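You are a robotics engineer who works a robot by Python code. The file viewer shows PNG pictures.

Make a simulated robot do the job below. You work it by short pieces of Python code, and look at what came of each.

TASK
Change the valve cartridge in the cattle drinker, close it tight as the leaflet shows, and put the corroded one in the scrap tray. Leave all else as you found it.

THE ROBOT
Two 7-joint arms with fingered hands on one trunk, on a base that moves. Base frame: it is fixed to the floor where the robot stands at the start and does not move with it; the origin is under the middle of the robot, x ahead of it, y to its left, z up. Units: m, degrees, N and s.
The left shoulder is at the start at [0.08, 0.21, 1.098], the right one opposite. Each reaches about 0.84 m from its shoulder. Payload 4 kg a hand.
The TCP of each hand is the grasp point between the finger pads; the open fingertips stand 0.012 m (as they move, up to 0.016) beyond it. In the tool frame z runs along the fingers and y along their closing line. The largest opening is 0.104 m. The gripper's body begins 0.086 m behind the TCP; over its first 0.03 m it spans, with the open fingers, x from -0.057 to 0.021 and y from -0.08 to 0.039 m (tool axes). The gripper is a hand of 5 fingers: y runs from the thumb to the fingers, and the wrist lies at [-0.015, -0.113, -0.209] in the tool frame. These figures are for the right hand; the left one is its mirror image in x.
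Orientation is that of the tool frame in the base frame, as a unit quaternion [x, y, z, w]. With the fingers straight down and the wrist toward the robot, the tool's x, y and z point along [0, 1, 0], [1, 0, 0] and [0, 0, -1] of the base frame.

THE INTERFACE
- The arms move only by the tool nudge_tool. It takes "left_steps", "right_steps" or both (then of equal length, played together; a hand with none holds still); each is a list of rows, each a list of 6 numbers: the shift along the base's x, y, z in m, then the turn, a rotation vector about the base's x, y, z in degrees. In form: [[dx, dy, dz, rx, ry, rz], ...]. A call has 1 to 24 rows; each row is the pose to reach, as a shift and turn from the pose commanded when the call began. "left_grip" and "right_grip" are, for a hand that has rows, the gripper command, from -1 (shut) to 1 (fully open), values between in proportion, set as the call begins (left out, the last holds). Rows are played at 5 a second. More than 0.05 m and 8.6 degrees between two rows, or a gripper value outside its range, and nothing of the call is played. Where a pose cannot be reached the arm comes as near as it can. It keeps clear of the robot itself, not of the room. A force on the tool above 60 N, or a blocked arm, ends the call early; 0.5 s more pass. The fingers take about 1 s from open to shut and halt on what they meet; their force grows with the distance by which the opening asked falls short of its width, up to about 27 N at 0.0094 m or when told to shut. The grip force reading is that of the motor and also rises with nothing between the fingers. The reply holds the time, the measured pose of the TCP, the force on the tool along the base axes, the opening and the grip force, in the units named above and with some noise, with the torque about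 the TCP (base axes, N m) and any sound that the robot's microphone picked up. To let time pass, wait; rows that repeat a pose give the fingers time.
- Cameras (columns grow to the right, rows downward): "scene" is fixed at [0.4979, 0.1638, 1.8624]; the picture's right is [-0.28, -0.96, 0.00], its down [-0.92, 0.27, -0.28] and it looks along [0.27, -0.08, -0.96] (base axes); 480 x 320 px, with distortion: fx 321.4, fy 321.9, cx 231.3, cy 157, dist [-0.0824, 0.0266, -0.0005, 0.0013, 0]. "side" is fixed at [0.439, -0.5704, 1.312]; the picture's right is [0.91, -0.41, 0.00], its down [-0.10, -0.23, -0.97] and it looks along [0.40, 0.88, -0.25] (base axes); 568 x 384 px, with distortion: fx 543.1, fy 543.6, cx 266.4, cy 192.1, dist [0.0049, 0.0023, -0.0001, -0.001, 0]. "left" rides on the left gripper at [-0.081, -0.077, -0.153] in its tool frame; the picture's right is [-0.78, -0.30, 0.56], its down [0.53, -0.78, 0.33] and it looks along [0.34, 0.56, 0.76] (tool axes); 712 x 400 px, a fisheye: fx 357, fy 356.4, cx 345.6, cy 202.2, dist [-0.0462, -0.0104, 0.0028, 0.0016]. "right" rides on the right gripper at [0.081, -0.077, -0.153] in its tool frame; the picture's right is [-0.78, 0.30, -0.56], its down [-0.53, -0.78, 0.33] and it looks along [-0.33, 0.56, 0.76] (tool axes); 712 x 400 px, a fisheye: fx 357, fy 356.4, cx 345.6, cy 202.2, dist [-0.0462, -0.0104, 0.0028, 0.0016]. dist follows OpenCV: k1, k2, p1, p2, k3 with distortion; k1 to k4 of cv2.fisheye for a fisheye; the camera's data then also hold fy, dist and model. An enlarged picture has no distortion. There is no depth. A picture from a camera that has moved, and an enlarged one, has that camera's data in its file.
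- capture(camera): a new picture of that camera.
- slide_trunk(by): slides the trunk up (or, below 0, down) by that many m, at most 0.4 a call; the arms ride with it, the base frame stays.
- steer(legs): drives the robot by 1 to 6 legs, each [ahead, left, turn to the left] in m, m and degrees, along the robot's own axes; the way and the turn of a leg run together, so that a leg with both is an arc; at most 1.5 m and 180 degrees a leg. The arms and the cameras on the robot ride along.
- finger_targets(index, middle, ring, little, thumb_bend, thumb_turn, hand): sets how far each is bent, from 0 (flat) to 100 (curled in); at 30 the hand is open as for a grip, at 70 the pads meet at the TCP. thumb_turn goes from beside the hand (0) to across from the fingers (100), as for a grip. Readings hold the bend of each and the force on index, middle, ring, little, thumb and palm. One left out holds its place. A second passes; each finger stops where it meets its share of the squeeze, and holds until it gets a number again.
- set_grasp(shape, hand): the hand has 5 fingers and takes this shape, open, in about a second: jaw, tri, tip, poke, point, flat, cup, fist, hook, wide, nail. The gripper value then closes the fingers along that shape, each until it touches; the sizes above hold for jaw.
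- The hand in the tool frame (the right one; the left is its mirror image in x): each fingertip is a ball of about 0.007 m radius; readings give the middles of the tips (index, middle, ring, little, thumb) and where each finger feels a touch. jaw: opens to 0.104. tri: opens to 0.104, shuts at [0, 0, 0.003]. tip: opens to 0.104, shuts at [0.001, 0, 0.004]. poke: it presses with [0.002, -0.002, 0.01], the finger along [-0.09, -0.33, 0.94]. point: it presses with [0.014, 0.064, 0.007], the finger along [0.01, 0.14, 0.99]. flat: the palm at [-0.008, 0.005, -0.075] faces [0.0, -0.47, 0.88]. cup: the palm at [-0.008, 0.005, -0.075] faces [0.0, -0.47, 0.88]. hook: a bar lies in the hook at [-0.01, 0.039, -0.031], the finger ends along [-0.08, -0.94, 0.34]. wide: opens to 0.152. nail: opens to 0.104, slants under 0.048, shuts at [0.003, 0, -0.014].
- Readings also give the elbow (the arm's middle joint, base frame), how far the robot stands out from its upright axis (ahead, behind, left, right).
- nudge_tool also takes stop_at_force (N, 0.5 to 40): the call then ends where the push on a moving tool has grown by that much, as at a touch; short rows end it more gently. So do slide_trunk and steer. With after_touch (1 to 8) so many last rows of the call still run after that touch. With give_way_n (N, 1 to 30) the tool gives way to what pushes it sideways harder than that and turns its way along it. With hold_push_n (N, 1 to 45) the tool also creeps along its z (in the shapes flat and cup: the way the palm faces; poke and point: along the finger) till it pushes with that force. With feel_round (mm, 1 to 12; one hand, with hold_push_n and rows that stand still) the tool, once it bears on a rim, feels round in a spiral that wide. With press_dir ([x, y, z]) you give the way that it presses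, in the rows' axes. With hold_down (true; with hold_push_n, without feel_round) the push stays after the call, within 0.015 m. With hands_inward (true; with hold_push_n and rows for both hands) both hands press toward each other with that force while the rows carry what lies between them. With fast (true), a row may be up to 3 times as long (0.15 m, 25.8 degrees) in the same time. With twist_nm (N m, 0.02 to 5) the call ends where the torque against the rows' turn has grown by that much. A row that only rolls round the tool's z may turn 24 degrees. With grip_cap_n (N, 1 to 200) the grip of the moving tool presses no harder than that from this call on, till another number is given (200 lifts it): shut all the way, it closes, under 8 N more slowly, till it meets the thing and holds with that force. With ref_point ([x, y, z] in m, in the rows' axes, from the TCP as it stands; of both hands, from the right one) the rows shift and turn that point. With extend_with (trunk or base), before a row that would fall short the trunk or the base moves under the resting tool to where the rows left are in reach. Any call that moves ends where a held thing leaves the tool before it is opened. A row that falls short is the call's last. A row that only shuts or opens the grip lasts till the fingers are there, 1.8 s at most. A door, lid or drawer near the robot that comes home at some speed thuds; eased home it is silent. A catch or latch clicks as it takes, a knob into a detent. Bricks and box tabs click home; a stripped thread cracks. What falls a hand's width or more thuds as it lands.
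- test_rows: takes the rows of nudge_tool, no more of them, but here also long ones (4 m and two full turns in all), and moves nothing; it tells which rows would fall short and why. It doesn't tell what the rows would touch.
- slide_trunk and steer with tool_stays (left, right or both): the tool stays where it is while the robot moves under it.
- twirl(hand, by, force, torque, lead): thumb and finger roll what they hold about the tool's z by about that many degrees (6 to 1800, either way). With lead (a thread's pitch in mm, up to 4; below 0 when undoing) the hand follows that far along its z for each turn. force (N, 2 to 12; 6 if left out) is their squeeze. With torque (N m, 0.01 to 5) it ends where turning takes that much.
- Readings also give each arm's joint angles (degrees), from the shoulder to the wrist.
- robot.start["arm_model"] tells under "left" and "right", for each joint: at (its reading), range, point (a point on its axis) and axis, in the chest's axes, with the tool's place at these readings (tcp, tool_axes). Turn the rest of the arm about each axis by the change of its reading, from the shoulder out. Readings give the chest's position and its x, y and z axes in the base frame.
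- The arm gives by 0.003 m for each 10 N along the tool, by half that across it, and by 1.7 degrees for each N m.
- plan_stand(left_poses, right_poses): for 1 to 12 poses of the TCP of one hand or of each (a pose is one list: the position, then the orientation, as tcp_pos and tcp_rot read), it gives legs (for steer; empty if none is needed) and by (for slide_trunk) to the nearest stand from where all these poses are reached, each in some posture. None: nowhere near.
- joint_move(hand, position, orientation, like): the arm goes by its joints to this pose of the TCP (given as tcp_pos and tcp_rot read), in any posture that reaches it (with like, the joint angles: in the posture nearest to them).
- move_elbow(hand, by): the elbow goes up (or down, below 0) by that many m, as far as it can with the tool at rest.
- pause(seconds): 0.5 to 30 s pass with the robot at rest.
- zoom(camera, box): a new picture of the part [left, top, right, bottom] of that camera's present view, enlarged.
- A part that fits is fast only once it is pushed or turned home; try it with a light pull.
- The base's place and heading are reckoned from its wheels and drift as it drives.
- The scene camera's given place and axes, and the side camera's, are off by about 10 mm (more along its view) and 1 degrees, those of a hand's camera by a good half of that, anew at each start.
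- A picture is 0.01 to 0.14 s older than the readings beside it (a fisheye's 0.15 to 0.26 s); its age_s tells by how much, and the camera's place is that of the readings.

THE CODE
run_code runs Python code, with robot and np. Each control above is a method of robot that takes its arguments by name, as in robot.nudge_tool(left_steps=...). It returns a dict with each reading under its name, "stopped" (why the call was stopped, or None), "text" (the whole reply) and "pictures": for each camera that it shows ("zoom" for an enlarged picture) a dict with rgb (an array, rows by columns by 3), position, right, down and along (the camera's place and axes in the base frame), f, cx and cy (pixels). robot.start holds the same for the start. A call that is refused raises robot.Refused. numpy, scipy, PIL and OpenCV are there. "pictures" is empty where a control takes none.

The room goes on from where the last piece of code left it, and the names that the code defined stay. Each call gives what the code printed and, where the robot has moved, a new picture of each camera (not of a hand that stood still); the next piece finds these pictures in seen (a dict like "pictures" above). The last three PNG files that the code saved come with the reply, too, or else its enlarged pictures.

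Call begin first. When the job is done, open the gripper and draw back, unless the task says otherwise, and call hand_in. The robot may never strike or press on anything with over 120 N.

Request:
begin()

```text
The code runs in /workdir/runs/start0.
t: 0.0
left_tcp_pos: [0.4976, 0.3476, 1.182]
left_tcp_rot: [0.707, 0.707, -0.001, -0.001]
left_ft_force: [0.2, -0.7, -0.4]
left_ft_torque: [0.01, 0.01, -0.03]
left_gripper_width: 0.1034
left_grasp_force: 0.0
left_shape: jaw
left_bend: [30.0, 30.0, 30.0, 30.0, 30.0, 97.0]
left_finger forces: [0.0, 0.0, 0.1, 0.0, 0.0, 0.0]
left_fingertips: [[-0.0061, 0.0585, 0.0033], [0.0117, 0.0593, 0.0033], [0.028, 0.0595, -0.0005], [0.043, 0.057, -0.0188], [0.0001, -0.0595, 0.0022]]
left_joint angles: [51.1, 99.7, -30.1, 76.2, 67.1, -115.4, 15.0]
left_elbow: [0.2589, 0.4497, 1.1334]
right_tcp_pos: [0.5706, -0.1573, 1.19]
right_tcp_rot: [0.707, 0.707, 0.0, 0.001]
right_ft_force: [0.5, -0.4, -0.2]
right_ft_torque: [-0.02, 0.01, -0.03]
right_gripper_width: 0.1036
right_grasp_force: 0.1
right_shape: jaw
right_bend: [30.0, 30.0, 30.0, 30.0, 30.0, 97.0]
right_finger forces: [0.1, 0.0, 0.1, 0.1, 0.0, 0.0]
right_fingertips: [[0.006, 0.0584, 0.0024], [-0.0109, 0.0595, 0.004], [-0.028, 0.0587, -0.0002], [-0.043, 0.057, -0.0185], [-0.0001, -0.0591, 0.0023]]
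right_joint angles: [-25.9, 101.4, 30.1, 66.1, -48.3, -115.5, -19.9]
right_elbow: [0.3412, -0.0699, 1.1394]
trunk travel left (down, up): [-0.473, 0.367]
robot x, y, heading: [-0.0017, -0.0006, -0.1]
stands out: [0.646, 0.27, 0.52, 0.295]
chest position: [0.0035, 0.002, 1.0987]
chest axes: [[1.0, 0.0, -0.003], [0.0, 1.0, -0.0012], [0.003, 0.0012, 1.0]]
at 0 s; pictures: scene, right, left, side
```

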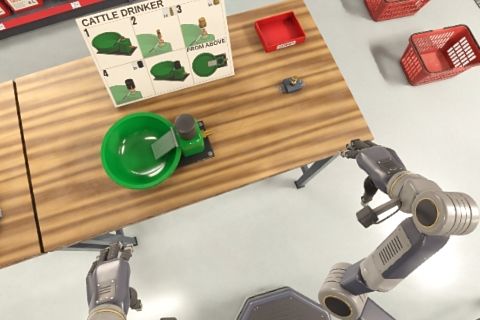

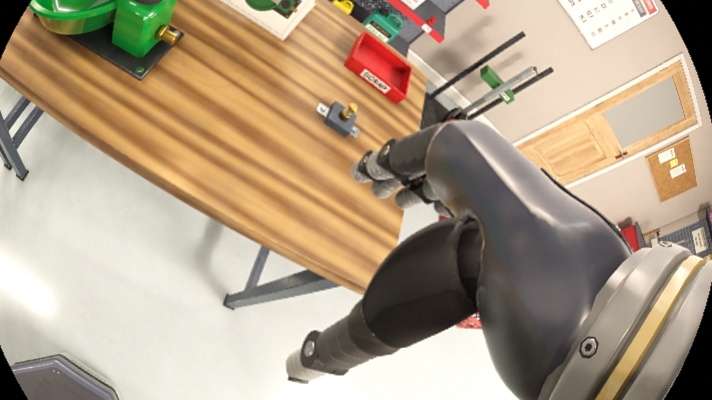

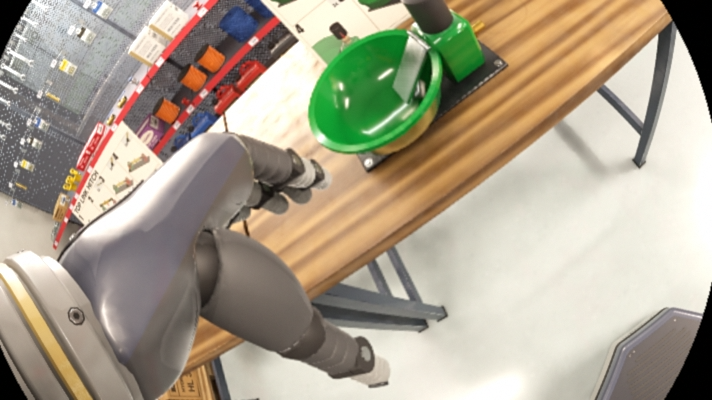

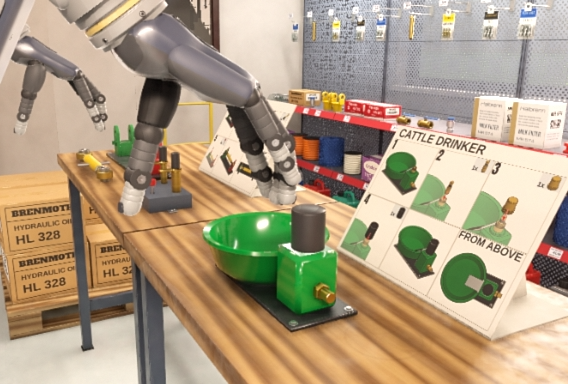

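```python
from PIL import Image
def save(p,name):
    Image.fromarray(np.asarray(p['rgb']).astype(np.uint8)).save(name)
r=robot.zoom(camera='side',box=[330,115,568,345]); save(r['pictures']['zoom'],'a.png'); print(r['text'])
r=robot.zoom(camera='scene',box=[70,0,240,113]); save(r['pictures']['zoom'],'b.png')
r=robot.zoom(camera='side',box=[190,190,370,340]); save(r['pictures']['zoom'],'c.png')
print(robot.start.keys())
print(robot.start['arm_model'])
```

```text
1.67 times; it has an f, cx and cy of its own
dict_keys(['stopped', 'text', 't', 'left_tcp_pos', 'left_tcp_rot', 'left_ft_force', 'left_ft_torque', 'left_gripper_width', 'left_grasp_force', 'left_shape', 'left_bend', 'left_finger forces', 'left_fingertips', 'left_joint angles', 'left_elbow', 'right_tcp_pos', 'right_tcp_rot', 'right_ft_force', 'right_ft_torque', 'right_gripper_width', 'right_grasp_force', 'right_shape', 'right_bend', 'right_finger forces', 'right_fingertips', 'right_joint angles', 'right_elbow', 'trunk travel left (down, up)', 'robot x, y, heading', 'stands out', 'chest position', 'chest axes', 'pictures', 'arm_model'])
{'left': {'at': [51.08, 99.74, -30.08, 76.21, 67.11, -115.42, 14.99], 'range': [[-107.0, 107.0], [-66.0, 124.0], [-147.0, 147.0], [2.0, 147.0], [-164.0, 164.0], [-115.0, 115.0], [-172.0, 172.0]], 'point': [[0.0765, 0.2086, 0.0706], [0.0767, 0.2087, 0.0006], [0.1324, 0.2777, 0.016], [0.2564, 0.4473, 0.0351], [0.2875, 0.4078, 0.1193], [0.3761, 0.36, 0.2967], [0.4185, 0.3601, 0.241]], 'axis': [[-0.003, -0.0012, 1.0], [0.778, -0.6282, 0.0016], [-0.6187, -0.7666, -0.1719], [0.728, -0.4771, -0.4924], [-0.4344, 0.2346, -0.8696], [-0.2054, -0.9658, -0.158], [-0.6055, -0.0014, 0.7958]], 'slides': [False, False, False, False, False, False, False], 'tcp': [0.4906, 0.3453, 0.088], 'tool_axes':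 [[-0.0004, 1.0, 0.0014], [1.0, 0.0004, 0.0047], [0.0047, 0.0014, -1.0]]}, 'right': {'at': [-25.88, 101.39, 30.09, 66.09, -48.29, -115.5, -19.89], 'range': [[-107.0, 107.0], [-66.0, 124.0], [-147.0, 147.0], [2.0, 147.0], [-164.0, 164.0], [-115.0, 115.0], [-172.0, 172.0]], 'point': [[0.0765, -0.2114, 0.0701], [0.0767, -0.2113, 0.0001], [0.1561, -0.1728, 0.0181], [0.3399, -0.0724, 0.0433], [0.3641, -0.1141, 0.1287], [0.4486, -0.177, 0.3034], [0.491, -0.1769, 0.2477]], 'axis': [[0.003, 0.0012, -1.0], [0.4365, -0.8997, 0.0002], [0.8814, 0.4277, 0.2006], [0.4683, -0.7346, -0.491], [0.4145, -0.3081, 0.8563], [-0.271, -0.94, -0.2071], [0.6057, 0.0007, -0.7957]], 'slides': [False, False, False, False, False, False, False], 'tcp': [0.5631, -0.1618, 0.0948], 'tool_axes': [[0.0003, 1.0, 0.001], [1.0, -0.0003, 0.0049], [0.0049, 0.001, -1.0]]}}
at 0 s; pictures: a.png, b.png, c.png
```

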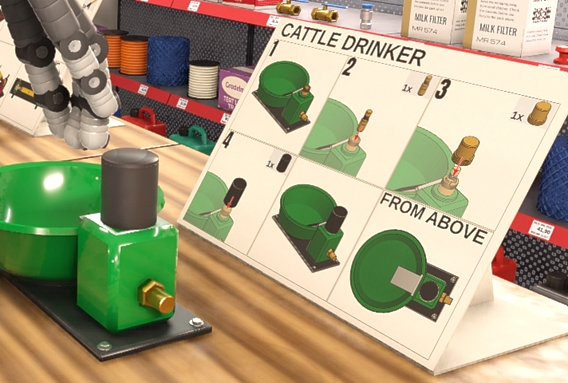

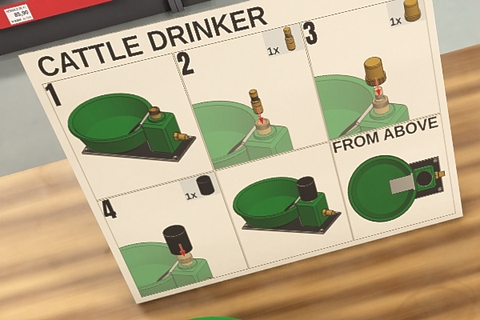

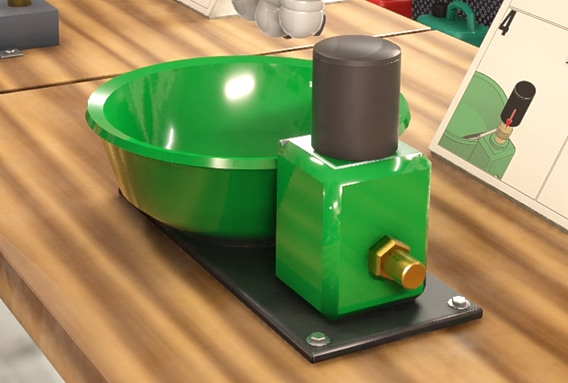

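```python
r=robot.zoom(camera='side',box=[405,140,505,225]); save(r['pictures']['zoom'],'a.png'); print(r['text'])
r=robot.zoom(camera='side',box=[465,150,565,255]); save(r['pictures']['zoom'],'b.png')
r=robot.zoom(camera='scene',box=[125,0,225,66]); save(r['pictures']['zoom'],'c.png')
```

```text
4.51 times; it has an f, cx and cy of its own
at 0 s; pictures: a.png, b.png, c.png
```

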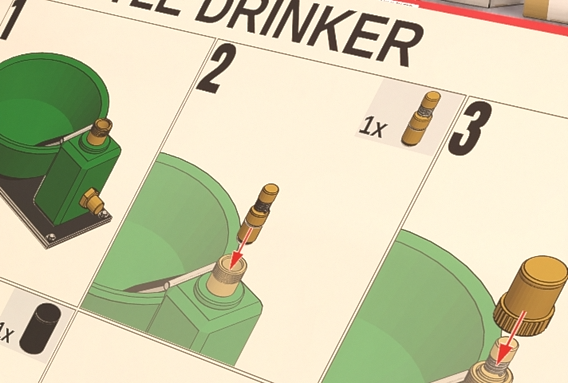

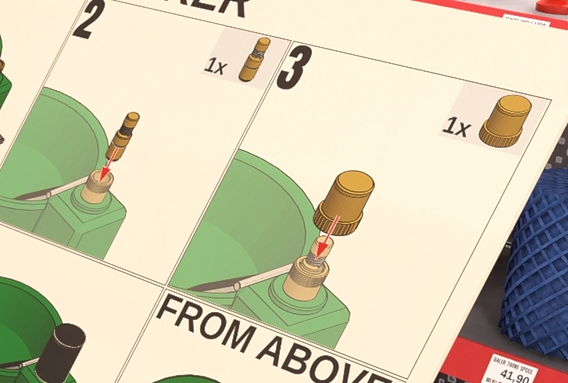

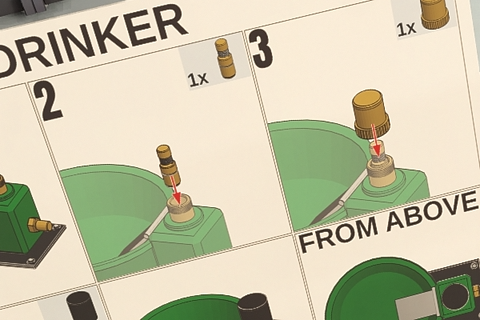

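```python
r=robot.zoom(camera='right',box=[285,80,405,150]); save(r['pictures']['zoom'],'a.png'); print(r['text'])
r=robot.zoom(camera='scene',box=[240,5,330,105]); save(r['pictures']['zoom'],'b.png')
r=robot.zoom(camera='side',box=[335,185,455,285]); save(r['pictures']['zoom'],'c.png')
```

```text
5.59 times; it has an f, cx and cy of its own
at 0 s; pictures: a.png, b.png, c.png
```

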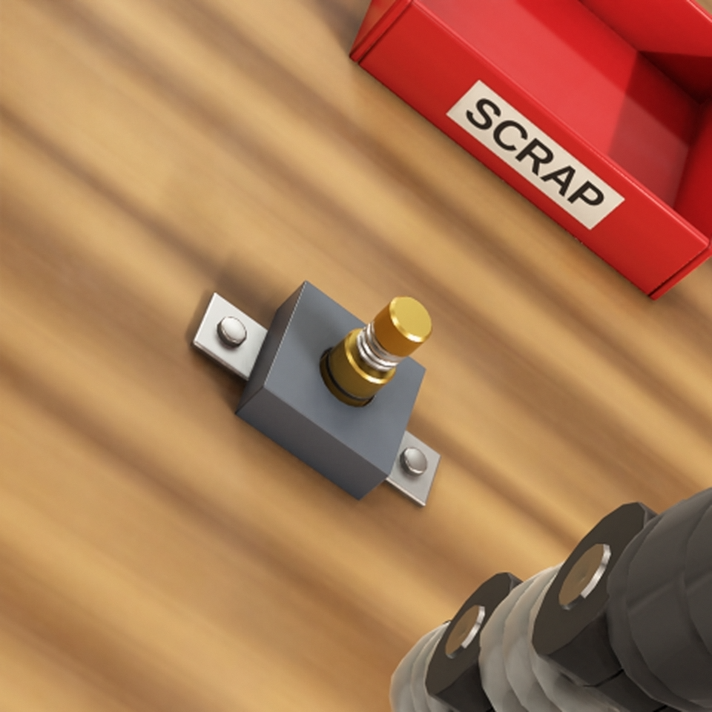

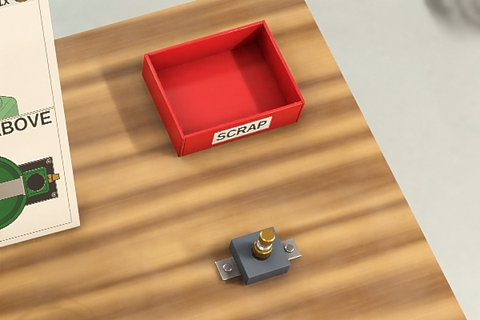

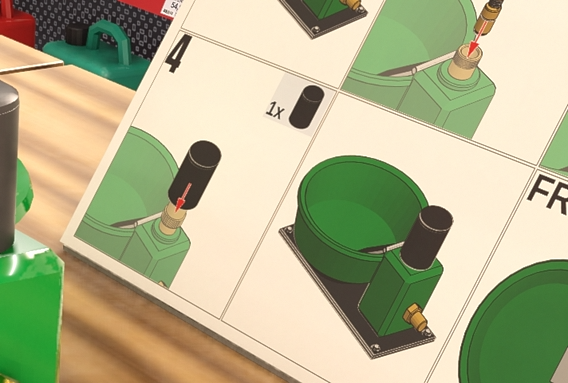

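```python
import cv2
from scipy.spatial.transform import Rotation as R
for k,p in robot.start['pictures'].items():
    print(k,{a:(b if a!='rgb' else b.shape) for a,b in p.items()})
def ray(p,u,v):
    fx=p['f']; fy=p.get('fy',fx)
    K=np.array([[fx,0,p['cx']],[0,fy,p['cy']],[0,0,1.]])
    pt=np.array([[[u,v]]],float)
    if p.get('dist') is None: x,y=(u-p['cx'])/fx,(v-p['cy'])/fy
    elif 'fish' in str(p.get('model')): x,y=cv2.fisheye.undistortPoints(pt,K,np.array(p['dist'],float))[0,0]
    else: x,y=cv2.undistortPoints(pt,K,np.array(p['dist'],float))[0,0]
    d=x*np.array(p['right'])+y*np.array(p['down'])+np.array(p['along'])
    return np.array(p['position'],float),d/np.linalg.norm(d)
def proj(p,X):
    d=np.array(X,float)-np.array(p['position'])
    c=np.array([d@p['right'],d@p['down'],d@p['along']])
    fx=p['f']; fy=p.get('fy',fx)
    K=np.array([[fx,0,p['cx']],[0,fy,p['cy']],[0,0,1.]])
    if p.get('dist') is None: return np.array([p['cx']+fx*c[0]/c[2],p['cy']+fy*c[1]/c[2]])
    if 'fish' in str(p.get('model')): return cv2.fisheye.projectPoints(c.reshape(1,1,3),np.zeros(3),np.zeros(3),K,np.array(p['dist'],float))[0][0,0]
    return cv2.projectPoints(c.reshape(1,1,3),np.zeros(3),np.zeros(3),K,np.array(p['dist'],float))[0][0,0]
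def tri(rays):
    A=np.zeros((3,3));b=np.zeros(3)
    for o,d in rays:
        M=np.eye(3)-np.outer(d,d);A+=M;b+=M@o
    X=np.linalg.solve(A,b)
    return X,[round(float(np.linalg.norm(np.cross(X-o,d))),4) for o,d in rays]
def onz(p,u,v,z):
    o,d=ray(p,u,v); return o+d*(z-o[2])/d[2]
np.set_printoptions(precision=4,suppress=True,linewidth=160)
S=robot.start['pictures']
print('cover top',tri([ray(S['scene'],184.5,122),ray(S['side'],309,209)]))
print('plate corner',tri([ray(S['scene'],214.5,156),ray(S['side'],290,331),ray(S['right'],141,80),ray(S['left'],508,65)]))
print('cart top',tri([ray(S['scene'],294,78),ray(S['right'],353.5,106)]))
r=robot.zoom(camera='scene',box=[90,95,225,195]); save(r['pictures']['zoom'],'a.png'); Z1=r['pictures']['zoom']
r=robot.zoom(camera='left',box=[300,0,520,180]); save(r['pictures']['zoom'],'b.png'); Z2=r['pictures']['zoom']
print({a:b for a,b in Z1.items() if a!='rgb'})
```

```text
scene {'position': array([0.4979, 0.1638, 1.8624]), 'right': array([-0.2771, -0.9608,  0.    ]), 'down': array([-0.9214,  0.2657, -0.2834]), 'along': array([ 0.2723, -0.0785, -0.959 ]), 'f': 321.4, 'cx': 231.3, 'cy': 157.0, 'fy': 321.9, 'dist': array([-0.0824,  0.0266, -0.0005,  0.0013,  0.    ]), 'model': 'radial', 'age_s': 0.051, 'rgb': (320, 480, 3)}
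right {'position': array([ 0.4929, -0.0762,  1.3421]), 'right': array([ 0.2953, -0.7769,  0.5561]), 'down': array([-0.7784, -0.5331, -0.3316]), 'along': array([ 0.554 , -0.3349, -0.7622]), 'f': 357.0, 'cx': 345.6, 'cy': 202.2, 'fy': 356.4, 'dist': array([-0.0462, -0.0104,  0.0028,  0.0016]), 'model': 'fisheye', 'age_s': 0.228, 'rgb': (400, 712, 3)}
left {'position': array([0.4224, 0.266 , 1.334 ]), 'right': array([-0.2956, -0.778 , -0.5543]), 'down': array([-0.7776,  0.5331, -0.3335]), 'along': array([ 0.555 ,  0.3325, -0.7625]), 'f': 357.0, 'cx': 345.6, 'cy': 202.2, 'fy': 356.4, 'dist': array([-0.0462, -0.0104,  0.0028,  0.0016]), 'model': 'fisheye', 'age_s': 0.198, 'rgb': (400, 712, 3)}
side {'position': array([ 0.439 , -0.5704,  1.312 ]), 'right': array([ 0.9124, -0.4094,  0.    ]), 'down': array([-0.1038, -0.2313, -0.9673]), 'along': array([ 0.396 ,  0.8826, -0.2536]), 'f': 543.1, 'cx': 266.4, 'cy': 192.1, 'fy': 543.6, 'dist': array([ 0.0049,  0.0023, -0.0001, -0.001 ,  0.    ]), 'model': 'radial', 'age_s': 0.082, 'rgb': (384, 568, 3)}
cover top (array([0.8581, 0.1921, 1.0553]), [0.0008, 0.0008])
plate corner (array([0.7917, 0.1201, 0.8865]), [0.0142, 0.004, 0.0044, 0.0113])
cart top (array([ 0.9628, -0.1915,  0.9401]), [0.0094, 0.0094])
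{'position': array([0.4979, 0.1638, 1.8624]), 'right': array([-0.2771, -0.9608,  0.    ]), 'down': array([-0.9214,  0.2657, -0.2834]), 'along': array([ 0.2723, -0.0785, -0.959 ]), 'f': 1010.9, 'cx': 476.5, 'cy': 198.4, 'age_s': 0.051}
at 0 s; pictures: a.png, b.png
```

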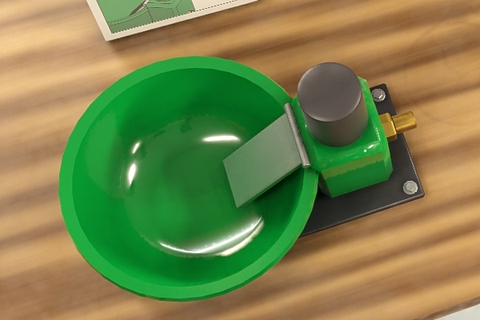

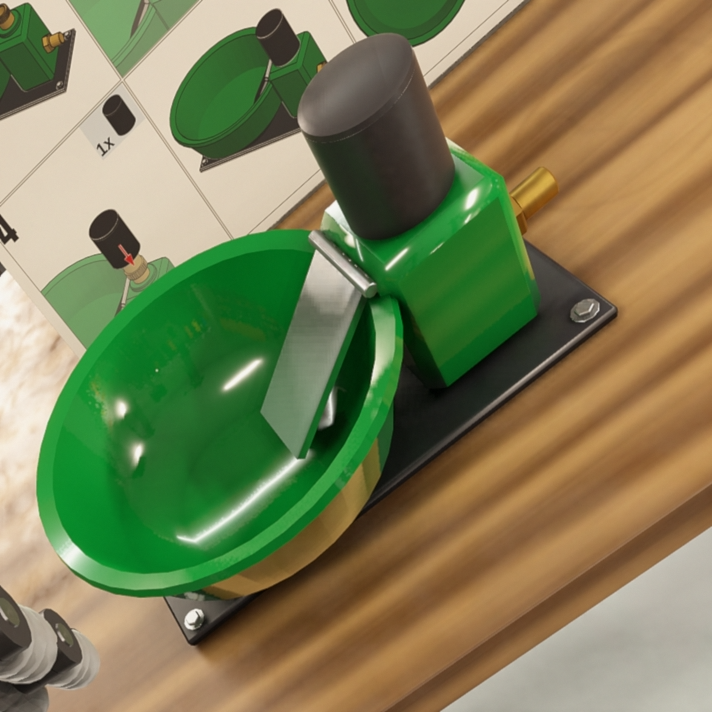

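```python
zt=0.88
for uv in [(44,252),(200,202),(372,138),(305,0)]: print('edge',onz(S['scene'],*uv,zt))
print('tray',[onz(S['scene'],*uv,zt+0.04) for uv in [(255,21),(293,10),(305,36),(267,46)]])
print('leaflet bottom',[onz(S['scene'],*uv,zt) for uv in [(114,107),(235,74)]])
print('leaflet top',tri([ray(S['scene'],75,19),ray(S['side'],398,125)]))
print('base',[onz(S['scene'],*uv,0.3) for uv in [(243,300),(285,287),(320,305)]])
q=[0.707,0.707,0,0]
poses=[[0.858,0.192,1.03]+q,[0.858,0.192,1.15]+q,[0.963,-0.19,0.93]+q,[1.09,-0.19,0.97]+q]
print(robot.plan_stand(right_poses=poses))
```

```text
edge [0.6463 0.7115 0.88  ]
edge [0.6653 0.2156 0.88  ]
edge [ 0.711  -0.3793  0.88  ]
edge [ 1.2986 -0.3595  0.88  ]
tray [array([ 1.2252, -0.1332,  0.92  ]), array([ 1.2346, -0.2801,  0.92  ]), array([ 1.1172, -0.2826,  0.92  ]), array([ 1.1136, -0.1414,  0.92  ])]
leaflet bottom [array([1.0564, 0.4166, 0.88  ]), array([ 1.0613, -0.0119,  0.88  ])]
leaflet top (array([1.199 , 0.4094, 1.1499]), [0.0002, 0.0002])
base [array([0.2765, 0.1727, 0.3   ]), array([ 0.2762, -0.0284,  0.3   ]), array([ 0.1558, -0.157 ,  0.3   ])]
{'stopped': None, 'text': 'legs: [[0.45, 0.15, 0.0]]\nby: 0.0', 'legs': [[0.45, 0.15, 0.0]], 'by': 0.0, 'pictures': {}}
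at 0 s; pictures: scene, side
```

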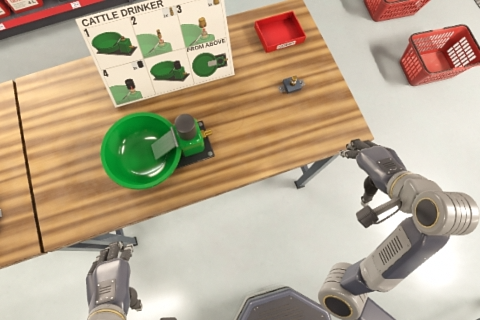

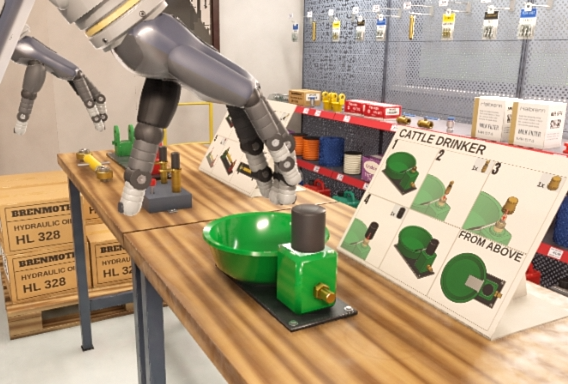

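```python
def show(r,h=None):
    global last
    last=r
    print('stopped:',r.get('stopped'),'t',r.get('t'))
    for hh in (['right','left'] if h is None else [h]):
        if hh+'_tcp_pos' in r:
            print(hh,'pos',np.array(r[hh+'_tcp_pos']),'rot',np.array(r[hh+'_tcp_rot']),'F',r[hh+'_ft_force'],'T',r[hh+'_ft_torque'],'w',r[hh+'_gripper_width'],'g',r[hh+'_grasp_force'],'ff',r[hh+'_finger forces'],'q',r[hh+'_joint angles'])
r=robot.slide_trunk(by=0.2); show(r)
r=robot.steer(legs=[[0.33,0.15,0]]); show(r); print(r['text'])
```

```text
stopped: None t 2.9
right pos [ 0.5708 -0.1578  1.3884] rot [0.707 0.707 0.    0.001] F [0.3, -0.1, -0.6] T [-0.01, -0.01, 0.01] w 0.1036 g 0.0 ff [0.0, 0.0, 0.0, 0.0, 0.1, 0.0] q [-25.8, 101.2, 29.9, 66.2, -48.1, -115.7, -19.8]
left pos [0.4985 0.3488 1.3813] rot [ 0.706  0.708 -0.002 -0.001] F [0.9, 0.0, 0.4] T [-0.01, -0.01, 0.01] w 0.1034 g 0.0 ff [0.1, 0.0, 0.1, 0.0, 0.0, 0.1] q [51.1, 99.7, -30.0, 76.2, 67.1, -115.5, 15.0]
stopped: None t 6.0
right pos [ 0.9011 -0.0047  1.3889] rot [ 0.707  0.707 -0.001  0.   ] F [-0.2, -0.5, 0.7] T [0.01, 0.0, 0.02] w 0.1036 g 0.0 ff [0.1, 0.0, 0.1, 0.0, 0.1, 0.1] q [-25.8, 101.4, 29.9, 66.0, -48.1, -115.7, -19.8]
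left pos [0.8278 0.5019 1.382 ] rot [ 0.707  0.707 -0.003 -0.001] F [-0.1, 0.4, -0.4] T [0.0, -0.01, -0.01] w 0.1034 g 0.1 ff [0.0, 0.1, 0.1, 0.1, 0.0, 0.1] q [51.0, 99.7, -30.0, 76.1, 67.1, -115.5, 15.0]
t: 6.0
left_tcp_pos: [0.8278, 0.5019, 1.382]
left_tcp_rot: [0.707, 0.707, -0.003, -0.001]
left_ft_force: [-0.1, 0.4, -0.4]
left_ft_torque: [0.0, -0.01, -0.01]
left_gripper_width: 0.1034
left_grasp_force: 0.1
left_shape: jaw
left_bend: [30.0, 30.0, 30.0, 30.0, 30.0, 97.0]
left_finger forces: [0.0, 0.1, 0.1, 0.1, 0.0, 0.1]
left_fingertips: [[-0.0061, 0.0585, 0.0033], [0.0117, 0.0593, 0.0033], [0.028, 0.0595, -0.0005], [0.043, 0.057, -0.0188], [0.0001, -0.0595, 0.0022]]
left_joint angles: [51.0, 99.7, -30.0, 76.1, 67.1, -115.5, 15.0]
left_elbow: [0.5879, 0.6033, 1.3305]
right_tcp_pos: [0.9011, -0.0047, 1.3889]
right_tcp_rot: [0.707, 0.707, -0.001, 0.0]
right_ft_force: [-0.2, -0.5, 0.7]
right_ft_torque: [0.01, 0.0, 0.02]
right_gripper_width: 0.1036
right_grasp_force: 0.0
right_shape: jaw
right_bend: [30.0, 30.0, 30.0, 30.0, 30.0, 97.0]
right_finger forces: [0.1, 0.0, 0.1, 0.0, 0.1, 0.1]
right_fingertips: [[0.006, 0.0584, 0.0024], [-0.0109, 0.0595, 0.004], [-0.028, 0.0587, -0.0002], [-0.043, 0.057, -0.0185], [-0.0001, -0.0591, 0.0023]]
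right_joint angles: [-25.8, 101.4, 29.9, 66.0, -48.1, -115.7, -19.8]
right_elbow: [0.6724, 0.0814, 1.3395]
trunk travel left (down, up): [-0.673, 0.167]
robot x, y, heading: [0.3282, 0.156, -0.2]
stands out: [0.648, 0.27, 0.52, 0.294]
chest position: [0.3337, 0.1554, 1.2972]
chest axes: [[1.0, -0.0003, -0.0039], [0.0003, 1.0, -0.0016], [0.0039, 0.0016, 1.0]]
at 6 s; pictures: scene, right, left, side
```

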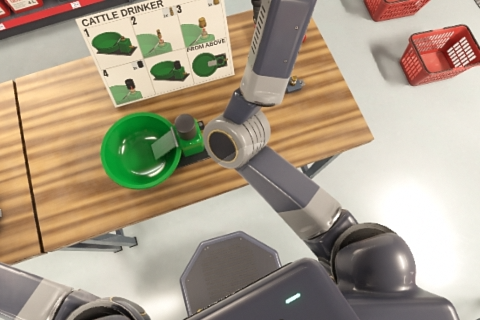

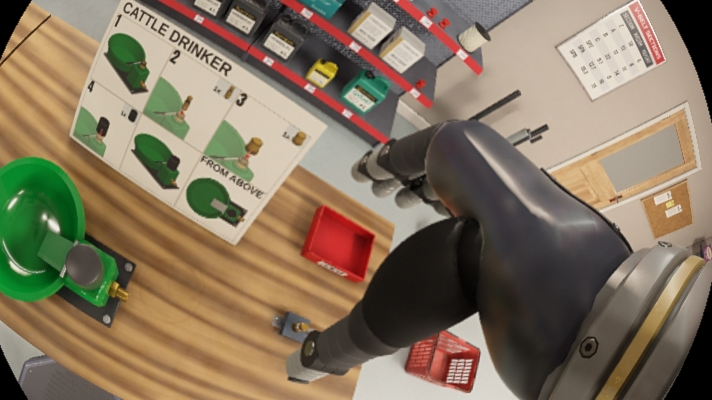

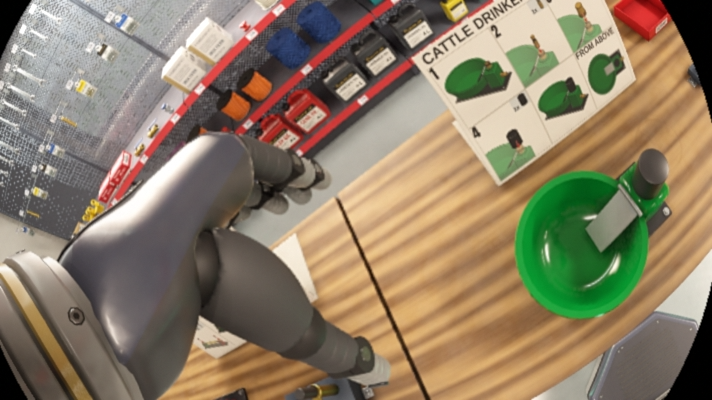

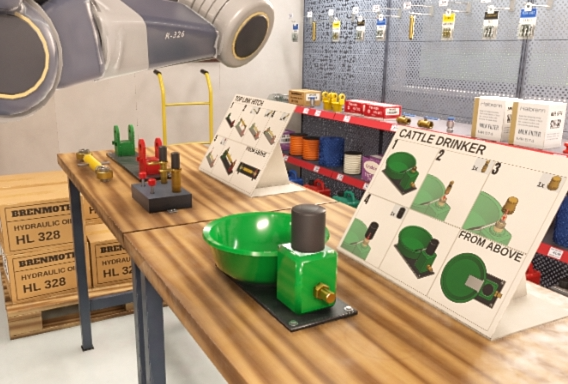

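```python
Q0=R.from_quat([0.70710678,0.70710678,0,0])
def yawR(a): return R.from_euler('z',a,degrees=True)*Q0
def pose(h,r=None):
    r=r or last
    return np.array(r[h+'_tcp_pos'],float),R.from_quat(r[h+'_tcp_rot'])
CMD={h:pose(h) for h in ['left','right']}
def mkrows(dp,rv,step=0.04,astep=7.5,n=None):
    n=n or max(1,int(np.ceil(max(np.linalg.norm(dp)/step,np.linalg.norm(rv)/astep))))
    return [list(map(float,np.r_[dp*(i+1)/n,rv*(i+1)/n])) for i in range(n)]
def goto(h,pos=None,rot=None,step=0.04,astep=7.5,quiet=False,hold=0,**kw):
    global last
    p0,r0=pose(h)
    pos=p0 if pos is None else np.array(pos,float); rot=r0 if rot is None else rot
    dp=pos-p0; rv=(rot*r0.inv()).as_rotvec(degrees=True)
    rows=mkrows(dp,rv,step,astep)
    rows+= [rows[-1]]*hold
    assert len(rows)<=24,len(rows)
    r=robot.nudge_tool(**{h+'_steps':rows},**kw); last=r
    if not quiet or r.get('stopped'): show(r,h)
    return r
def test(h,pos,rot):
    p0,r0=pose(h)
    dp=np.array(pos)-p0; rv=(rot*r0.inv()).as_rotvec(degrees=True)
    r=robot.test_rows(**{h+'_steps':mkrows(dp,rv,n=8)}); print(r['text']); return r
for a in [0,30,-30,60,90]:
    print(a); test('right',[0.858,0.192,1.03],yawR(a))
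print('holder');test('right',[0.963,-0.19,0.93],yawR(0))
print('tray');test('right',[1.16,-0.2,0.94],yawR(0))
```

```text
0
every row is in reach
right fingertips at the last pose, as now bent (base frame): [[0.913, 0.196, 1.028], [0.914, 0.179, 1.027], [0.914, 0.162, 1.031], [0.912, 0.147, 1.05], [0.796, 0.19, 1.029]]
30
every row is in reach
right fingertips at the last pose, as now bent (base frame): [[0.902, 0.224, 1.028], [0.911, 0.21, 1.027], [0.92, 0.196, 1.031], [0.926, 0.182, 1.05], [0.804, 0.161, 1.029]]
-30
every row is in reach
right fingertips at the last pose, as now bent (base frame): [[0.908, 0.166, 1.028], [0.9, 0.151, 1.027], [0.892, 0.137, 1.031], [0.883, 0.125, 1.05], [0.804, 0.22, 1.029]]
60
every row is in reach
right fingertips at the last pose, as now bent (base frame): [[0.879, 0.244, 1.028], [0.894, 0.236, 1.027], [0.909, 0.227, 1.031], [0.921, 0.218, 1.05], [0.825, 0.139, 1.029]]
90
every row is in reach
right fingertips at the last pose, as now bent (base frame): [[0.849, 0.248, 1.028], [0.866, 0.249, 1.027], [0.883, 0.249, 1.031], [0.898, 0.247, 1.05], [0.855, 0.131, 1.029]]
holder
every row is in reach
right fingertips at the last pose, as now bent (base frame): [[1.018, -0.186, 0.928], [1.019, -0.203, 0.927], [1.019, -0.22, 0.931], [1.017, -0.235, 0.95], [0.901, -0.192, 0.929]]
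tray
right hand would fall short: row 7, 8 (row 7: joint 4 at its end (1 is at the shoulder); short by 0.036 m and 0.0 degrees; no clear posture reaches the last pose from here; it does with the base 0.2 m ahead and 0.0 to the left; with extend_with the robot looks for a place from which the rows are in reach)
right fingertips at the last pose, as now bent (base frame): [[1.215, -0.196, 0.938], [1.216, -0.213, 0.937], [1.216, -0.23, 0.941], [1.214, -0.245, 0.96], [1.098, -0.202, 0.939]]
at 6 s; pictures: scene, side
```

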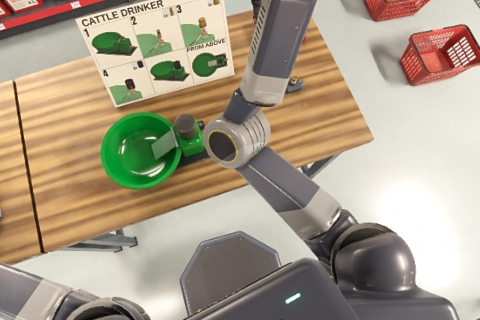

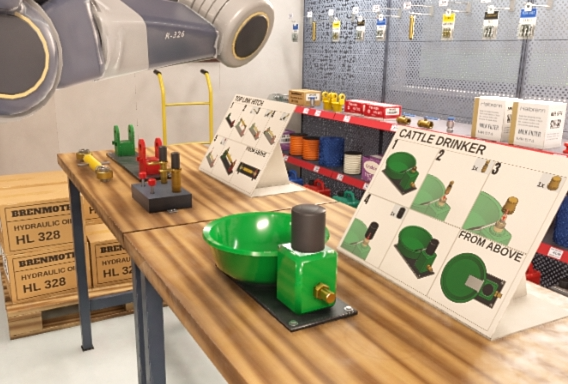

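```python
views={'right':[],'left':[]}
def cap(h,store=False):
    r=robot.capture(camera=h)
    p=dict(r['pictures'][h])
    if h in views:
        p['tcp']=pose(h)
        if store: views[h].append(p)
    return p
def settle(s=0.5):
    global last
    last=robot.pause(seconds=s); return last
for pos,a in [([0.84,0.02,1.20],0),([0.85,0.17,1.16],0),([0.78,0.10,1.13],35),([0.86,0.12,1.18],75)]:
    goto('right',pos,yawR(a)); settle(); p=cap('right',True)
    print(p['position'])
r=robot.capture(camera='right'); print(r.keys())
def montage(ims,name,cols=2):
    ims=[np.asarray(i['rgb'] if isinstance(i,dict) else i).astype(np.uint8) for i in ims]
    H=max(i.shape[0] for i in ims);W=max(i.shape[1] for i in ims)
    rows=(len(ims)+cols-1)//cols
    M=np.zeros((rows*H,cols*W,3),np.uint8)
    for k,i in enumerate(ims): M[(k//cols)*H:(k//cols)*H+i.shape[0],(k%cols)*W:(k%cols)*W+i.shape[1]]=i
    Image.fromarray(M).save(name)
montage(views['right'],'a.png')
```

```text
stopped: stopped in row 4 (left hand): the arm was blocked (arm near the robot's body); the commanded pose is now the measured one t 7.0
right pos [0.881  0.0005 1.3333] rot [ 0.707  0.708  0.001 -0.001] F [-1.1, -0.4, -0.3] T [0.05, -0.01, 0.01] w 0.1035 g 0.1 ff [0.0, 0.0, 0.1, 0.1, 0.1, 0.1] q [-34.7, 94.8, 37.0, 79.6, -56.9, -112.1, -26.9]
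[0.803  0.0854 1.4852]
stopped: None t 10.0
right pos [0.8479 0.1683 1.1638] rot [0.707 0.708 0.001 0.001] F [0.2, -0.4, -0.3] T [0.0, 0.02, -0.01] w 0.1035 g 0.1 ff [0.1, 0.0, 0.0, 0.1, 0.0, 0.0] q [-67.0, 70.8, 50.5, 91.5, -60.9, -90.7, -7.4]
[0.7709 0.2498 1.3165]
stopped: None t 12.0
right pos [0.7809 0.101  1.1287] rot [0.462 0.887 0.004 0.003] F [0.1, -0.1, 0.4] T [0.04, 0.03, -0.01] w 0.1035 g 0.0 ff [0.0, 0.0, 0.1, 0.1, 0.0, 0.1] q [-63.8, 68.4, 62.8, 113.4, -40.0, -107.4, -59.1]
[0.6694 0.1233 1.2813]
stopped: None t 14.1
right pos [0.8609 0.1197 1.1788] rot [ 0.132  0.991 -0.001 -0.001] F [-0.4, -0.5, 0.6] T [0.02, 0.01, 0.01] w 0.1035 g 0.0 ff [0.0, 0.0, 0.0, 0.1, 0.0, 0.0] q [-45.9, 93.0, 76.1, 76.7, -51.5, -110.9, -94.0]
[0.7626 0.0698 1.3317]
dict_keys(['stopped', 'text', 'taken', 'pictures'])
at 15 s; pictures: scene, right, side, a.png
```

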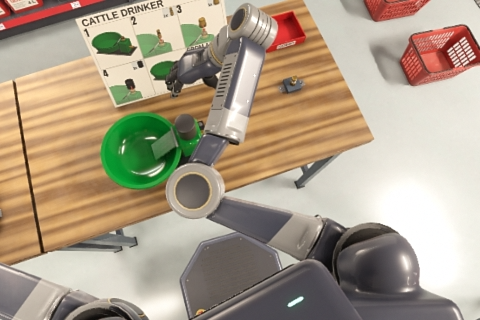

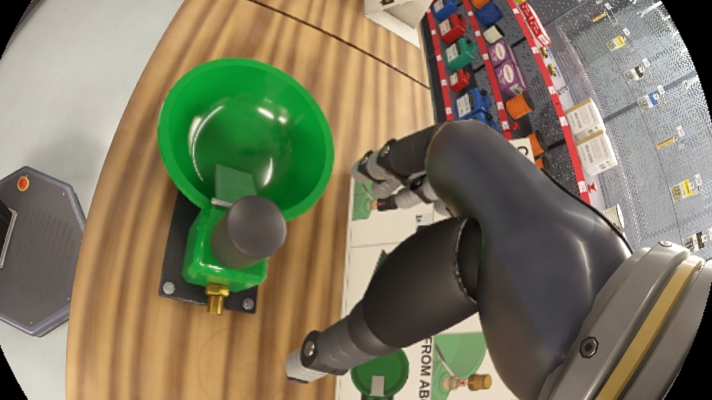

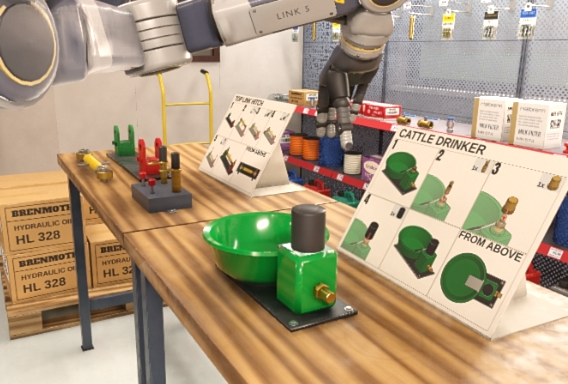

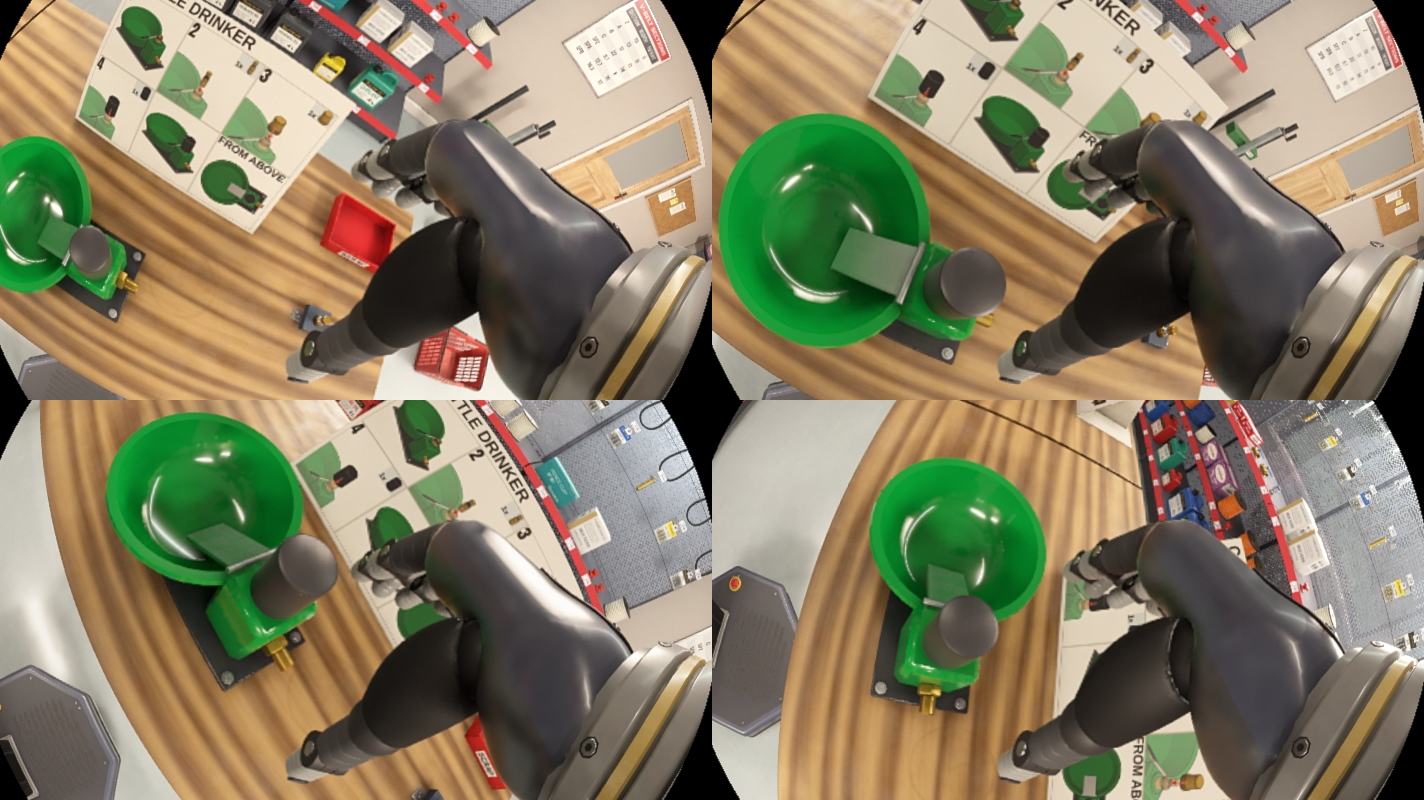

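```python
print(last['text'])
V=views['right']
print('cover',tri([ray(V[0],91,250),ray(V[1],973-712,281),ray(V[2],307,566-400),ray(V[3],968-712,625-400)]))
print('bolt',tri([ray(V[0],113,314),ray(V[1],947-712,353.5),ray(V[2],228,678-400),ray(V[3],880.5-712,688-400)]))
```

```text
t: 14.6
left_tcp_pos: [0.8274, 0.5021, 1.3821]
left_tcp_rot: [0.707, 0.707, -0.001, -0.001]
left_ft_force: [-0.4, -0.2, -0.2]
left_mean force: [0.01, 0.24, -0.13]
left_ft_torque: [0.0, -0.02, 0.02]
left_gripper_width: 0.1034
left_grasp_force: 0.1
left_shape: jaw
left_bend: [30.0, 30.0, 30.0, 30.0, 30.0, 97.0]
left_finger forces: [0.0, 0.0, 0.0, 0.0, 0.0, 0.0]
left_fingertips: [[-0.0061, 0.0585, 0.0033], [0.0117, 0.0593, 0.0033], [0.028, 0.0595, -0.0005], [0.043, 0.057, -0.0188], [0.0001, -0.0595, 0.0022]]
left_joint angles: [50.8, 98.1, -29.7, 77.7, 66.1, -115.7, 15.1]
left_elbow: [0.5885, 0.6014, 1.331]
right_tcp_pos: [0.8604, 0.1205, 1.1793]
right_tcp_rot: [0.132, 0.991, -0.002, -0.002]
right_ft_force: [0.0, -0.5, 0.3]
right_mean force: [0.31, -0.02, 0.07]
right_ft_torque: [0.0, -0.01, 0.0]
right_gripper_width: 0.1035
right_grasp_force: 0.1
right_shape: jaw
right_bend: [30.0, 30.0, 30.0, 30.0, 30.0, 97.0]
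right_finger forces: [0.0, 0.0, 0.0, 0.1, 0.0, 0.0]
right_fingertips: [[0.006, 0.0584, 0.0024], [-0.0109, 0.0595, 0.004], [-0.028, 0.0587, -0.0002], [-0.043, 0.057, -0.0185], [-0.0001, -0.0591, 0.0023]]
right_joint angles: [-45.9, 92.8, 76.0, 76.7, -51.5, -110.9, -93.9]
right_elbow: [0.6047, 0.171, 1.3177]
trunk travel left (down, up): [-0.682, 0.158]
robot x, y, heading: [0.3282, 0.156, -0.2]
stands out: [0.598, 0.27, 0.52, 0.299]
chest position: [0.332, 0.1559, 1.3069]
chest axes: [[1.0, -0.0003, -0.0029], [0.0003, 1.0, -0.0015], [0.0029, 0.0015, 1.0]]
stops so far: 1
cover (array([0.8501, 0.1786, 1.0512]), [0.0036, 0.0035, 0.0008, 0.0063])
bolt (array([0.7996, 0.1278, 0.8878]), [0.004, 0.0034, 0.0007, 0.0064])
at 15 s; pictures: none, as the robot has not moved
```

```python
from scipy.optimize import least_squares
AM=robot.start['arm_model']
def fk(h,q,r=None):
    r=r or last
    m=AM[h]; Rm=np.eye(3); t=np.zeros(3); pts=[]
    for i in range(7):
        p=np.array(m['point'][i]); a=np.array(m['axis'][i]); a=a/np.linalg.norm(a)
        pts.append(Rm@p+t)
        Ri=R.from_rotvec(a*np.radians(q[i]-m['at'][i])).as_matrix()
        t=t+Rm@(p-Ri@p); Rm=Rm@Ri
    C=np.array(r['chest axes']).T; c=np.array(r['chest position'])
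    T=Rm@np.array(m['tcp'])+t; A=Rm@np.array(m['tool_axes']).T
    return C@T+c, R.from_matrix(C@A), [C@p+c for p in pts]
for h in ['left','right']:
    p,rr,pts=fk(h,last[h+'_joint angles']); print(p,rr.as_quat(),pts[3])
def ik(h,pos,rot,q0,fix3=None):
    rg=np.array(AM[h]['range'])
    def f(q):
        p,rr,_=fk(h,q)
        e=list((p-pos)*1000)+list((rr*rot.inv()).as_rotvec(degrees=True)*3)
        e.append((q[2]-fix3)*1.0 if fix3 is not None else 0)
        return np.r_[e,(q-q0)*1e-3]
    s=least_squares(f,np.clip(q0,rg[:,0]+.1,rg[:,1]-.1),bounds=(rg[:,0],rg[:,1]))
    return s.x,np.linalg.norm(s.fun[:6])
for yaw in [0,45,90]:
  for j3 in [-120,-90,-60,-30,0,30,60]:
    q,e=ik('right',np.array([0.85,0.18,1.03]),yawR(yaw),np.array([0,70,j3,90,0,-80,0.]),j3)
    print(yaw,j3,q.round(0),round(e,1),fk('right',q)[2][3])
```

```text
[0.823  0.5005 1.3849] [0.7075 0.7068 0.0003 0.0004] [0.5904 0.6029 1.332 ]
[0.857  0.1187 1.1813] [ 0.1328  0.9911 -0.0021 -0.0009] [0.6035 0.1734 1.3169]
0 -120 [   4.  104. -120.   89.   64.  -60.   99.] 0.0 [ 0.6958 -0.0929  1.3882]
0 -90 [ 11.  76. -90.  89.  40. -82.  80.] 0.0 [ 0.6906 -0.1321  1.236 ]
0 -60 [  4.  52. -60.  89.  14. -94.  57.] 0.0 [ 0.636  -0.0887  1.1131]
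0 -30 [-13.  39. -30.  89.  -5. -95.  40.] 0.0 [ 0.583 -0.025  1.064]
0 0 [-34.  36.  -0.  89. -20. -92.  27.] 0.0 [0.5411 0.0336 1.0522]
0 30 [-55.  39.  30.  89. -33. -87.  16.] 0.0 [0.5026 0.0945 1.064 ]
0 60 [-72.  52.  60.  89. -49. -75.   2.] 0.0 [0.4636 0.1676 1.113 ]
45 -120 [  16.  104. -120.   88.   83.  -28.   37.] 0.0 [ 0.6815 -0.1531  1.3872]
45 -90 [ 23.  77. -90.  88.  62. -55.  24.] 0.0 [ 0.6684 -0.1899  1.2372]
45 -60 [ 16.  52. -60.  88.  43. -75.   7.] 0.0 [ 0.6255 -0.1368  1.1152]
45 -30 [ -1.  40. -30.  88.  27. -85.  -7.] 0.0 [ 0.5879 -0.0633  1.0657]
45 0 [-21.  36.  -0.  88.  14. -90. -19.] 0.0 [0.5597 0.0033 1.0538]
45 30 [-42.  40.  30.  88.   0. -91. -32.] 0.0 [0.5354 0.0715 1.0657]
45 60 [-59.  52.  60.  88. -18. -89. -49.] 0.0 [0.5135 0.151  1.1152]
90 -120 [  14.   99. -120.   67.  148.  -44.  -65.] 0.0 [ 0.6903 -0.1438  1.3643]
90 -90 [ 19.  80. -90.  67. 108. -60. -50.] 0.0 [ 0.6815 -0.1711  1.2557]
90 -60 [ 14.  62. -60.  67.  80. -78. -48.] 0.0 [ 0.6575 -0.1356  1.1585]
90 -30 [  1.  52. -30.  67.  57. -92. -54.] 0.0 [ 0.6324 -0.0705  1.1067]
90 0 [ -15.   48.   -0.   67.   36. -102.  -63.] 0.0 [ 0.6117 -0.0012  1.092 ]
90 30 [ -31.   52.   30.   67.   14. -107.  -75.] 0.0 [0.5951 0.0693 1.1068]
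90 60 [ -44.   62.   60.   67.  -14. -107.  -91.] 0.0 [0.5843 0.1382 1.1585]
at 15 s; pictures: none, as the robot has not moved
```

```python
r=goto('left',[0.76,0.52,1.17],yawR(0))
tp=np.array([0.86,0.10,1.20])
q,e=ik('right',tp,yawR(45),np.array([20,80,-85,90,60,-60,20.]),-85); print(q,e)
r=robot.joint_move(hand='right',position=list(tp),orientation=list(yawR(45).as_quat()),like=list(q)); show(r); print(r['right_elbow'])
```

```text
stopped: None t 16.9
left pos [0.7575 0.5161 1.172 ] rot [ 0.707  0.707 -0.001 -0.001] F [0.0, -0.2, -0.5] T [-0.03, -0.03, -0.01] w 0.1034 g 0.1 ff [0.1, 0.1, 0.1, 0.0, 0.0, 0.1] q [81.9, 71.5, -56.8, 113.2, 69.8, -92.4, 18.7]
[ 36.4819 105.9253 -84.9999  88.6852  99.862  -58.6344  10.0564] 2.8347625598365807e-05
stopped: None t 22.3
right pos [0.8604 0.0999 1.2007] rot [0.38  0.925 0.    0.   ] F [0.4, 0.3, -0.3] T [-0.01, -0.01, 0.0] w 0.1035 g 0.0 ff [0.0, 0.0, 0.0, 0.1, 0.1, 0.0] q [36.5, 102.4, -81.0, 89.5, 95.7, -62.4, 10.8]
left pos [0.7577 0.5163 1.1723] rot [ 0.707  0.707 -0.001 -0.001] F [-0.5, 0.1, 0.4] T [0.01, -0.01, 0.01] w 0.1034 g 0.1 ff [0.0, 0.1, 0.0, 0.0, 0.0, 0.0] q [82.0, 71.4, -56.7, 113.1, 69.7, -92.3, 18.5]
[0.6326, -0.2421, 1.3688]
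at 22 s; pictures: scene, right, left, side
```

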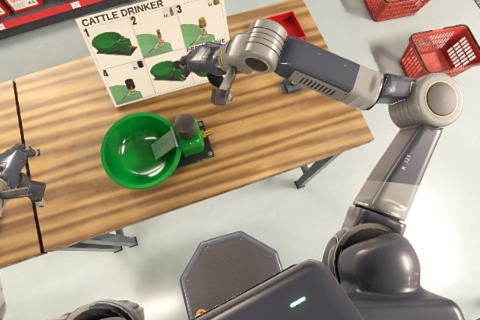

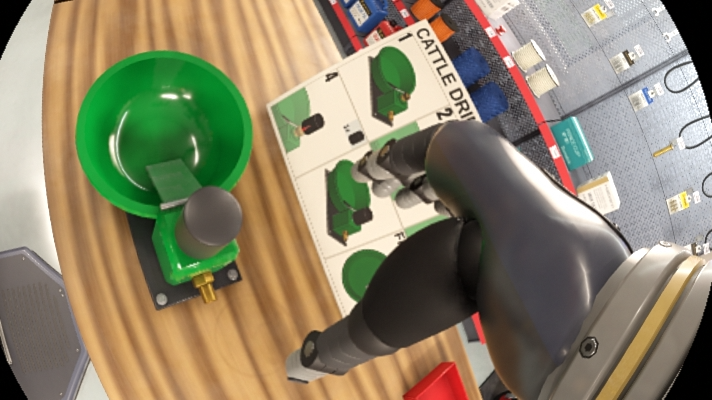

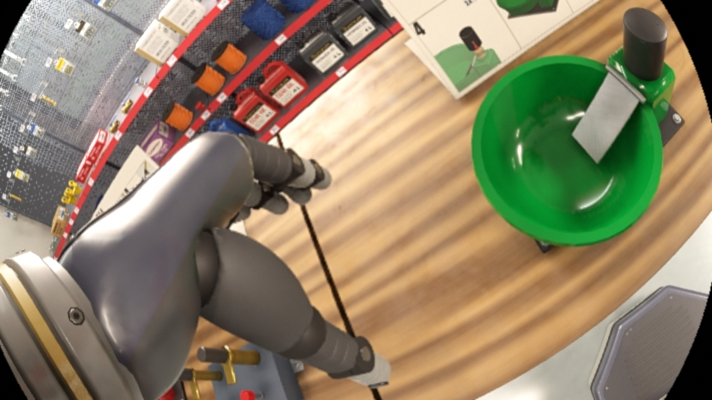

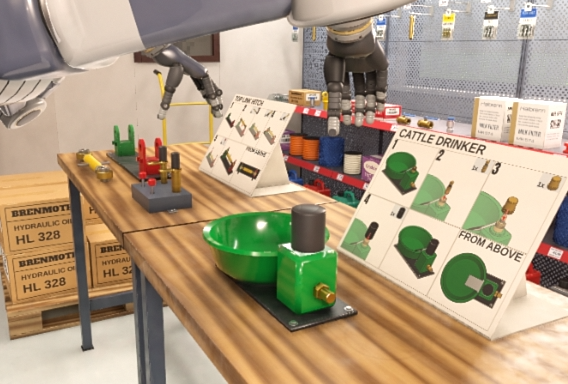

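```python
def tilt(rx,ry,yaw): return R.from_euler('xy',[rx,ry],degrees=True)*yawR(yaw)
settle(); cap('right',True)
for pos,rot in [([0.90,0.16,1.15],yawR(70)),([0.82,0.22,1.14],yawR(20)),([0.84,0.12,1.16],tilt(20,0,10)),([0.90,0.20,1.17],yawR(-25)),([0.88,0.05,1.20],tilt(0,-25,10))]:
    r=goto('right',pos,rot)
    if r['stopped']: break
    settle(); p=cap('right',True)
montage(views['right'][4:],'a.png')
```

```text
stopped: None t 24.0
right pos [0.9005 0.162  1.1495] rot [ 0.174  0.985 -0.003 -0.001] F [-0.4, 0.7, 0.1] T [0.02, 0.01, 0.01] w 0.1035 g 0.0 ff [0.0, 0.1, 0.0, 0.0, 0.0, 0.0] q [20.6, 91.4, -80.5, 67.4, 102.5, -65.4, -25.3]
stopped: None t 26.8
right pos [0.8192 0.2202 1.1404] rot [0.573 0.82  0.002 0.002] F [0.2, 0.2, 0.3] T [0.02, -0.02, 0.01] w 0.1035 g 0.1 ff [0.0, 0.0, 0.0, 0.0, 0.1, 0.0] q [11.0, 106.8, -96.6, 94.0, 71.1, -66.6, 70.6]
stopped: None t 29.0
right pos [0.8408 0.1186 1.161 ] rot [ 0.635  0.753  0.133 -0.111] F [0.6, 0.4, 0.1] T [0.01, 0.0, 0.03] w 0.1035 g 0.1 ff [0.1, 0.0, 0.0, 0.0, 0.1, 0.1] q [40.8, 100.7, -89.3, 105.8, 71.5, -52.2, 72.5]
stopped: None t 31.4
right pos [0.8992 0.1999 1.1692] rot [ 0.842  0.539  0.001 -0.002] F [-0.3, -1.0, 0.0] T [0.04, -0.01, -0.01] w 0.1035 g 0.0 ff [0.0, 0.0, 0.1, 0.0, 0.1, 0.0] q [-4.4, 107.3, -100.6, 66.2, 73.1, -89.9, 94.3]
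stopped: None t 34.3
right pos [0.8804 0.0517 1.2012] rot [0.629 0.747 0.14  0.164] F [0.4, 1.5, -0.1] T [0.04, -0.01, -0.01] w 0.1035 g 0.1 ff [0.0, 0.0, 0.0, 0.0, 0.0, 0.1] q [43.4, 102.2, -88.8, 114.2, 41.0, -65.1, 76.0]
at 35 s; pictures: scene, right, side, a.png
```

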